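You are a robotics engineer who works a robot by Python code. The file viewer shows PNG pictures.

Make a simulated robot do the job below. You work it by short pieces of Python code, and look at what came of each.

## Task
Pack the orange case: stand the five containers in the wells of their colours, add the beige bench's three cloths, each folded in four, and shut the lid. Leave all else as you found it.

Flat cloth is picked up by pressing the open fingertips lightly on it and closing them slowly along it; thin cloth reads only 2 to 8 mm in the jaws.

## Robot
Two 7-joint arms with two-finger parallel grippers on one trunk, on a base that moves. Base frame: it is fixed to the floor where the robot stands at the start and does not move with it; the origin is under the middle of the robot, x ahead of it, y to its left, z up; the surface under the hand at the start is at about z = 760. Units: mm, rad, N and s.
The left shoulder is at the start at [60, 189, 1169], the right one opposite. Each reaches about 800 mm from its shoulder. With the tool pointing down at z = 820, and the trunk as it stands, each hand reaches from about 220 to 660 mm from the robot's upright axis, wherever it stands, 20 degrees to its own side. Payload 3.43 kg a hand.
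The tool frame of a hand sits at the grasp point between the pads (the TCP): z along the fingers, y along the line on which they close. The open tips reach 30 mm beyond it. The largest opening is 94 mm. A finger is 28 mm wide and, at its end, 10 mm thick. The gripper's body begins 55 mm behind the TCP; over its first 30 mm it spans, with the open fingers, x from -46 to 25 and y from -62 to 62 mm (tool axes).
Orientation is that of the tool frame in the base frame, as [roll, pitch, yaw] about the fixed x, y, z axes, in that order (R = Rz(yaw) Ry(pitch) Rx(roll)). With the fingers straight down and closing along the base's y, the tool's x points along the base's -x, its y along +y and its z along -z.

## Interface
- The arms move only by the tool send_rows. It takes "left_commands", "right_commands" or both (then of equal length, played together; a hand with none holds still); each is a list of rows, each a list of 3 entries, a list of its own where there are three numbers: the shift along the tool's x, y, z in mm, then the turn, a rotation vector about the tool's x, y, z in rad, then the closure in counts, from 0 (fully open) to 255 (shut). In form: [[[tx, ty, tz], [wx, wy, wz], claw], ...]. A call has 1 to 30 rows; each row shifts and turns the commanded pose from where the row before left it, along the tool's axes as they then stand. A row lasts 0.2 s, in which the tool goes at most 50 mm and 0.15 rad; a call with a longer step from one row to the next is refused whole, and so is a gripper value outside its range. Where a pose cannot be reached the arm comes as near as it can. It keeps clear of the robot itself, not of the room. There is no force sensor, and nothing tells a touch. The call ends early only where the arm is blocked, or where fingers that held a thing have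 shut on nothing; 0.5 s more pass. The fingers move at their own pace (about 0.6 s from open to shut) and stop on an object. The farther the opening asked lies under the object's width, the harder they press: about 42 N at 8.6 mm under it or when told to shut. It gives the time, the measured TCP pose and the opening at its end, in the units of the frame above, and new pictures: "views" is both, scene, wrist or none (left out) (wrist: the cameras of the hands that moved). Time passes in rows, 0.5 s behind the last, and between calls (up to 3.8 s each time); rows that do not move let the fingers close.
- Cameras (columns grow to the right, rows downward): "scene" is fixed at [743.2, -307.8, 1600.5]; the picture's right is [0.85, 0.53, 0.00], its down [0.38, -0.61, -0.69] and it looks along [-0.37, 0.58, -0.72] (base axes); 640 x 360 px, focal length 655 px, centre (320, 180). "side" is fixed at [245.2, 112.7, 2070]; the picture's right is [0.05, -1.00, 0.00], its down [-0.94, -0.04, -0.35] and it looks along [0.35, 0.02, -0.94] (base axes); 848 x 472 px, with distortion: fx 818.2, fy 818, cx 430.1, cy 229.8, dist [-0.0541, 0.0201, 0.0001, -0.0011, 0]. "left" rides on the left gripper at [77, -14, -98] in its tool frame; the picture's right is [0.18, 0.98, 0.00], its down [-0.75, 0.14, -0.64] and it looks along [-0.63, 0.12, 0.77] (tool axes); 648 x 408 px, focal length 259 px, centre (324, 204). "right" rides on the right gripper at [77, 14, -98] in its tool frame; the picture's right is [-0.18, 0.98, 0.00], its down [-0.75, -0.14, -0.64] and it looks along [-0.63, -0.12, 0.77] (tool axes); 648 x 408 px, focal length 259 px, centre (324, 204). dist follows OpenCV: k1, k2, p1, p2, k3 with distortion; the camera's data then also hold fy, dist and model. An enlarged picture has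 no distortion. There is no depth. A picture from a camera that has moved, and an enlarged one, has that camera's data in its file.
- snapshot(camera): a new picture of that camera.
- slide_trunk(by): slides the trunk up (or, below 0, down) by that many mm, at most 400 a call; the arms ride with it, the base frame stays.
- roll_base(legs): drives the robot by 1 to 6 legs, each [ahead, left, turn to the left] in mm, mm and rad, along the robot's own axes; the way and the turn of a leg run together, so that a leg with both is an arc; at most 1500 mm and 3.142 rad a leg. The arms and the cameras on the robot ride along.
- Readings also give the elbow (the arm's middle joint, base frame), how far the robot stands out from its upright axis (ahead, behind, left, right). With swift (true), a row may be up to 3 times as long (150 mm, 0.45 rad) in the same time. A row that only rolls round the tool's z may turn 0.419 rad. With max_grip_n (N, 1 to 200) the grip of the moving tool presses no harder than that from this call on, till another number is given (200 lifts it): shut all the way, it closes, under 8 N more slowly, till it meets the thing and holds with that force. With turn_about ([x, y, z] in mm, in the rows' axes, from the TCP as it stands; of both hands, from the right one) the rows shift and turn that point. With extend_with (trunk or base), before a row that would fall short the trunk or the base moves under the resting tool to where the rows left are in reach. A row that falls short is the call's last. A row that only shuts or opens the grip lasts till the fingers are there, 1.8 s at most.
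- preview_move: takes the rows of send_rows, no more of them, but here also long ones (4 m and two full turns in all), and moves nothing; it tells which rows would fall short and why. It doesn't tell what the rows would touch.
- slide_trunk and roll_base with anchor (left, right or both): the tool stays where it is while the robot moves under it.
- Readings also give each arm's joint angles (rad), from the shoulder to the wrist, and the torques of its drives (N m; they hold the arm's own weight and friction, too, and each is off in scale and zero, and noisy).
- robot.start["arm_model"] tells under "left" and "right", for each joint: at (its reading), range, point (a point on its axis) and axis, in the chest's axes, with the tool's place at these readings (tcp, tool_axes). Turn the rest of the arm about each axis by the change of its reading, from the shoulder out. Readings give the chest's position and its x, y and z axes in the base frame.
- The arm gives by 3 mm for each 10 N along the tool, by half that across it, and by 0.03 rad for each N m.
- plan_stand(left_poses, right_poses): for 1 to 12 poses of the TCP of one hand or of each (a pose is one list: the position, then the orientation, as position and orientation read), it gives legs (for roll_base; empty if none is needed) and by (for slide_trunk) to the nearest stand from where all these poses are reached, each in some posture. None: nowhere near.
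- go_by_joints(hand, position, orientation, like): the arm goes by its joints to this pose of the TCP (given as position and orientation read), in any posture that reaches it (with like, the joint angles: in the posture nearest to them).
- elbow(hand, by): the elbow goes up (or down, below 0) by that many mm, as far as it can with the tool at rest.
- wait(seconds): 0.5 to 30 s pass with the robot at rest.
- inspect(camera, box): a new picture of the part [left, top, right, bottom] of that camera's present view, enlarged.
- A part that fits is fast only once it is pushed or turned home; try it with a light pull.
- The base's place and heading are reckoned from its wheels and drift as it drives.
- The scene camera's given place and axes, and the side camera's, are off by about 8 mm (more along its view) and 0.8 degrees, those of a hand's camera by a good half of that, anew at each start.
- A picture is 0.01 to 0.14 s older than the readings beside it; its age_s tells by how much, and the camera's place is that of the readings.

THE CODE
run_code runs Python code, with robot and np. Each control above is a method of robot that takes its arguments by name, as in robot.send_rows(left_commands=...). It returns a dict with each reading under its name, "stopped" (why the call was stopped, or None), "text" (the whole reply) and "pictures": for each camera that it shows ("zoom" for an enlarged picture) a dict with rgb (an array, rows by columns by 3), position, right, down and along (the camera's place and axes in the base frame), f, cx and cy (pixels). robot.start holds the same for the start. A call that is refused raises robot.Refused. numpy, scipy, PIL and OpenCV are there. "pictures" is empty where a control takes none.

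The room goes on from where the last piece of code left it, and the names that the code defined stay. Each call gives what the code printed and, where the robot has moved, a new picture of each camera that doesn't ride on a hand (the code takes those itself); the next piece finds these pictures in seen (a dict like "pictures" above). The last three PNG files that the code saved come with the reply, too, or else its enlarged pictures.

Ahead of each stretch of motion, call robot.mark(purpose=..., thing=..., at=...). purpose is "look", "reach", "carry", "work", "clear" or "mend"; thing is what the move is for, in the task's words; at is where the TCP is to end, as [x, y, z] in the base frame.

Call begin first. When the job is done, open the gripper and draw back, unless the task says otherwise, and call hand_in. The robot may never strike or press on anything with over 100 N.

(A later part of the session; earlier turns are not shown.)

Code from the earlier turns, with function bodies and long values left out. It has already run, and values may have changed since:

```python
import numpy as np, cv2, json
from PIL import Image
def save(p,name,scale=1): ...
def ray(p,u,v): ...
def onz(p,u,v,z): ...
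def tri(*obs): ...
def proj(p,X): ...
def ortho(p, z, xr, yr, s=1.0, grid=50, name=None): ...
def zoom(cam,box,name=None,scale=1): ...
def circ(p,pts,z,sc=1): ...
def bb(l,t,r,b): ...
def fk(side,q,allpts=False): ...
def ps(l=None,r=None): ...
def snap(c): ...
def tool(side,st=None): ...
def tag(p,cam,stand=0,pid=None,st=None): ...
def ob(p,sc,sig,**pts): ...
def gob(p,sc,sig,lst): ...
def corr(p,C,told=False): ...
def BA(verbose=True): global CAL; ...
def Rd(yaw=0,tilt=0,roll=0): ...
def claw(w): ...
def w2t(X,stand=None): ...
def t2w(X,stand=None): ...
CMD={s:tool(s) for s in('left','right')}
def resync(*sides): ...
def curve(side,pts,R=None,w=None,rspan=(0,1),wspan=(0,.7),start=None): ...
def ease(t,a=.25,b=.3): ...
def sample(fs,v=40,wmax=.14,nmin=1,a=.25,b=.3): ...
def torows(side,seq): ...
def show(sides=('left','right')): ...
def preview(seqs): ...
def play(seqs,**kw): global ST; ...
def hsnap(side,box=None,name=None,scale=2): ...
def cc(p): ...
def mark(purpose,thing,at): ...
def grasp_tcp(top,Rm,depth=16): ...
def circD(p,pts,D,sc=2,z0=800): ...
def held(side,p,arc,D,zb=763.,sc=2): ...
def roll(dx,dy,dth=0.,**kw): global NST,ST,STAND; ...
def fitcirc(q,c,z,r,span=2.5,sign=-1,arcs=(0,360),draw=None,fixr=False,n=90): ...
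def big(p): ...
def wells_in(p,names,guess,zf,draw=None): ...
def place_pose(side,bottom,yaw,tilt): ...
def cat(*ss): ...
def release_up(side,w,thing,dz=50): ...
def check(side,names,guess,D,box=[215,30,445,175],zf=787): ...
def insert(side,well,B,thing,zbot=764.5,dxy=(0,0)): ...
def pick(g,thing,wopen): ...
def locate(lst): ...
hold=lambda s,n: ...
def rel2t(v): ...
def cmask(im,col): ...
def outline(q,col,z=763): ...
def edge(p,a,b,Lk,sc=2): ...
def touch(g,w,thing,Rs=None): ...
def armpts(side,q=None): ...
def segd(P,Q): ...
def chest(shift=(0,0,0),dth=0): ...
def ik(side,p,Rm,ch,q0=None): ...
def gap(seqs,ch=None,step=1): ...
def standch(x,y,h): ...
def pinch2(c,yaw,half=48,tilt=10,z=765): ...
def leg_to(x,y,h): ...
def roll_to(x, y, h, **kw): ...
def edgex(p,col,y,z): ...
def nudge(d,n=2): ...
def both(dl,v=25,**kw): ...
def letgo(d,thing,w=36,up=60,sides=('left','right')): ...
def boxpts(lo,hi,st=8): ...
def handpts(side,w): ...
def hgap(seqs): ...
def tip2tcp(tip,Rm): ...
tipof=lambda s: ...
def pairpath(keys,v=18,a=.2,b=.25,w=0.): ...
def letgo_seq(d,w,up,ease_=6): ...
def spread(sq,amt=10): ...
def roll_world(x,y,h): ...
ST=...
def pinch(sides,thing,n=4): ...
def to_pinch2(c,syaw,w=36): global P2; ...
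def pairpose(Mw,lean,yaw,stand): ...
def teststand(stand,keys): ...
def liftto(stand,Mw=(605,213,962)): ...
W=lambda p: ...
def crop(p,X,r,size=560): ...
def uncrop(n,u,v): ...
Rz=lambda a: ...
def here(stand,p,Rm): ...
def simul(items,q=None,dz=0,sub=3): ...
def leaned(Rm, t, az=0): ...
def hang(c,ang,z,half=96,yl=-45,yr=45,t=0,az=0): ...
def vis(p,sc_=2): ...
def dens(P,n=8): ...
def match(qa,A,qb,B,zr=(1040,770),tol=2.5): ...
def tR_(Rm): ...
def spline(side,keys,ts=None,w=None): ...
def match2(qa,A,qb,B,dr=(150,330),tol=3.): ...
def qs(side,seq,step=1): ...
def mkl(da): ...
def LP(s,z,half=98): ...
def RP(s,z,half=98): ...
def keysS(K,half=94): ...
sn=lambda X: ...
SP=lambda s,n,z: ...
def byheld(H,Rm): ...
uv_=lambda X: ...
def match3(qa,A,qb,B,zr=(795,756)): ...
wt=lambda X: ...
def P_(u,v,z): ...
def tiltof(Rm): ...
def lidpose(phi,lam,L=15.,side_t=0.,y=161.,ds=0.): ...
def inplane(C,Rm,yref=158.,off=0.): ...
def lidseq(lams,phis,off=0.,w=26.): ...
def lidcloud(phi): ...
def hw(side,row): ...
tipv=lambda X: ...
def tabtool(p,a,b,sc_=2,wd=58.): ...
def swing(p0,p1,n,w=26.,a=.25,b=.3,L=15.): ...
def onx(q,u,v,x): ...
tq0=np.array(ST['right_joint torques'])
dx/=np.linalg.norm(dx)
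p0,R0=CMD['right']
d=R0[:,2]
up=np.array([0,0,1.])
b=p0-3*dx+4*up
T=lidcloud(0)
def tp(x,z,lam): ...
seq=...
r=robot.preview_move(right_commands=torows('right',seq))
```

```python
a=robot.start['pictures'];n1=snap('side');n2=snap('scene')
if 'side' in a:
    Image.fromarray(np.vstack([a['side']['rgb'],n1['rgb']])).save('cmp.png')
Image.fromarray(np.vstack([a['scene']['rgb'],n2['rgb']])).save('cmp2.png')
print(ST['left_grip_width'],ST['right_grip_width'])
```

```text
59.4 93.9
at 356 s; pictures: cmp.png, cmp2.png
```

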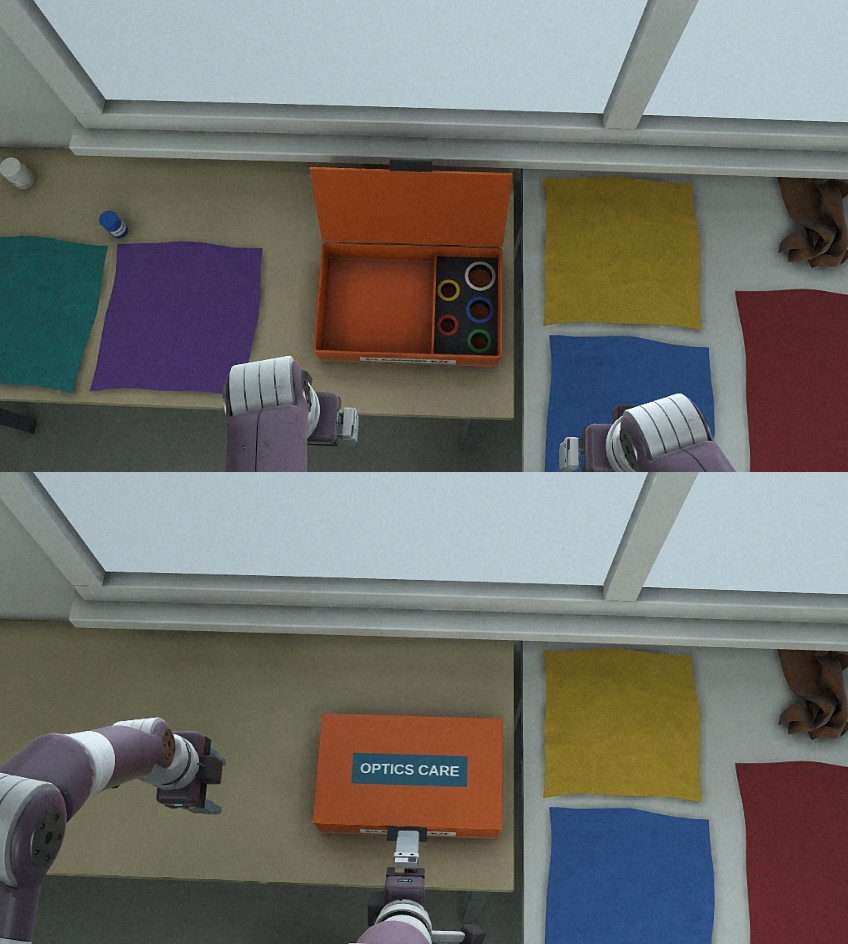

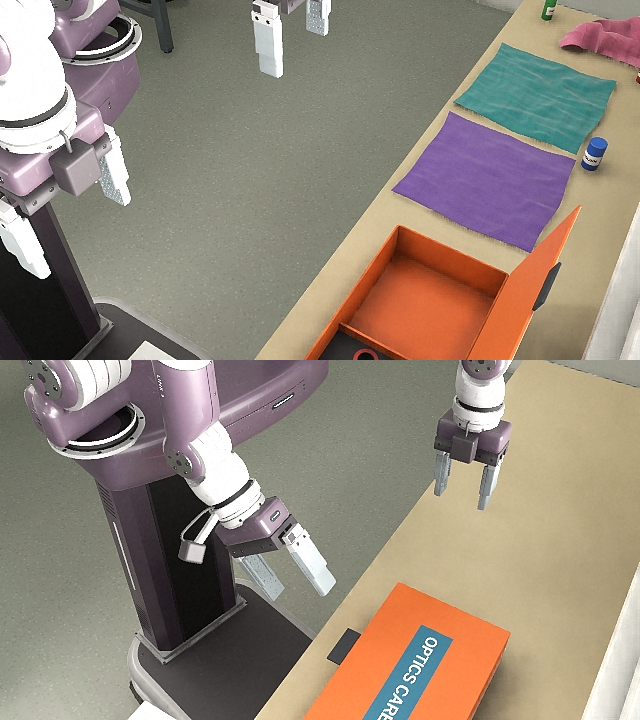

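Request:
hand_in()

```text
Handed in.
```

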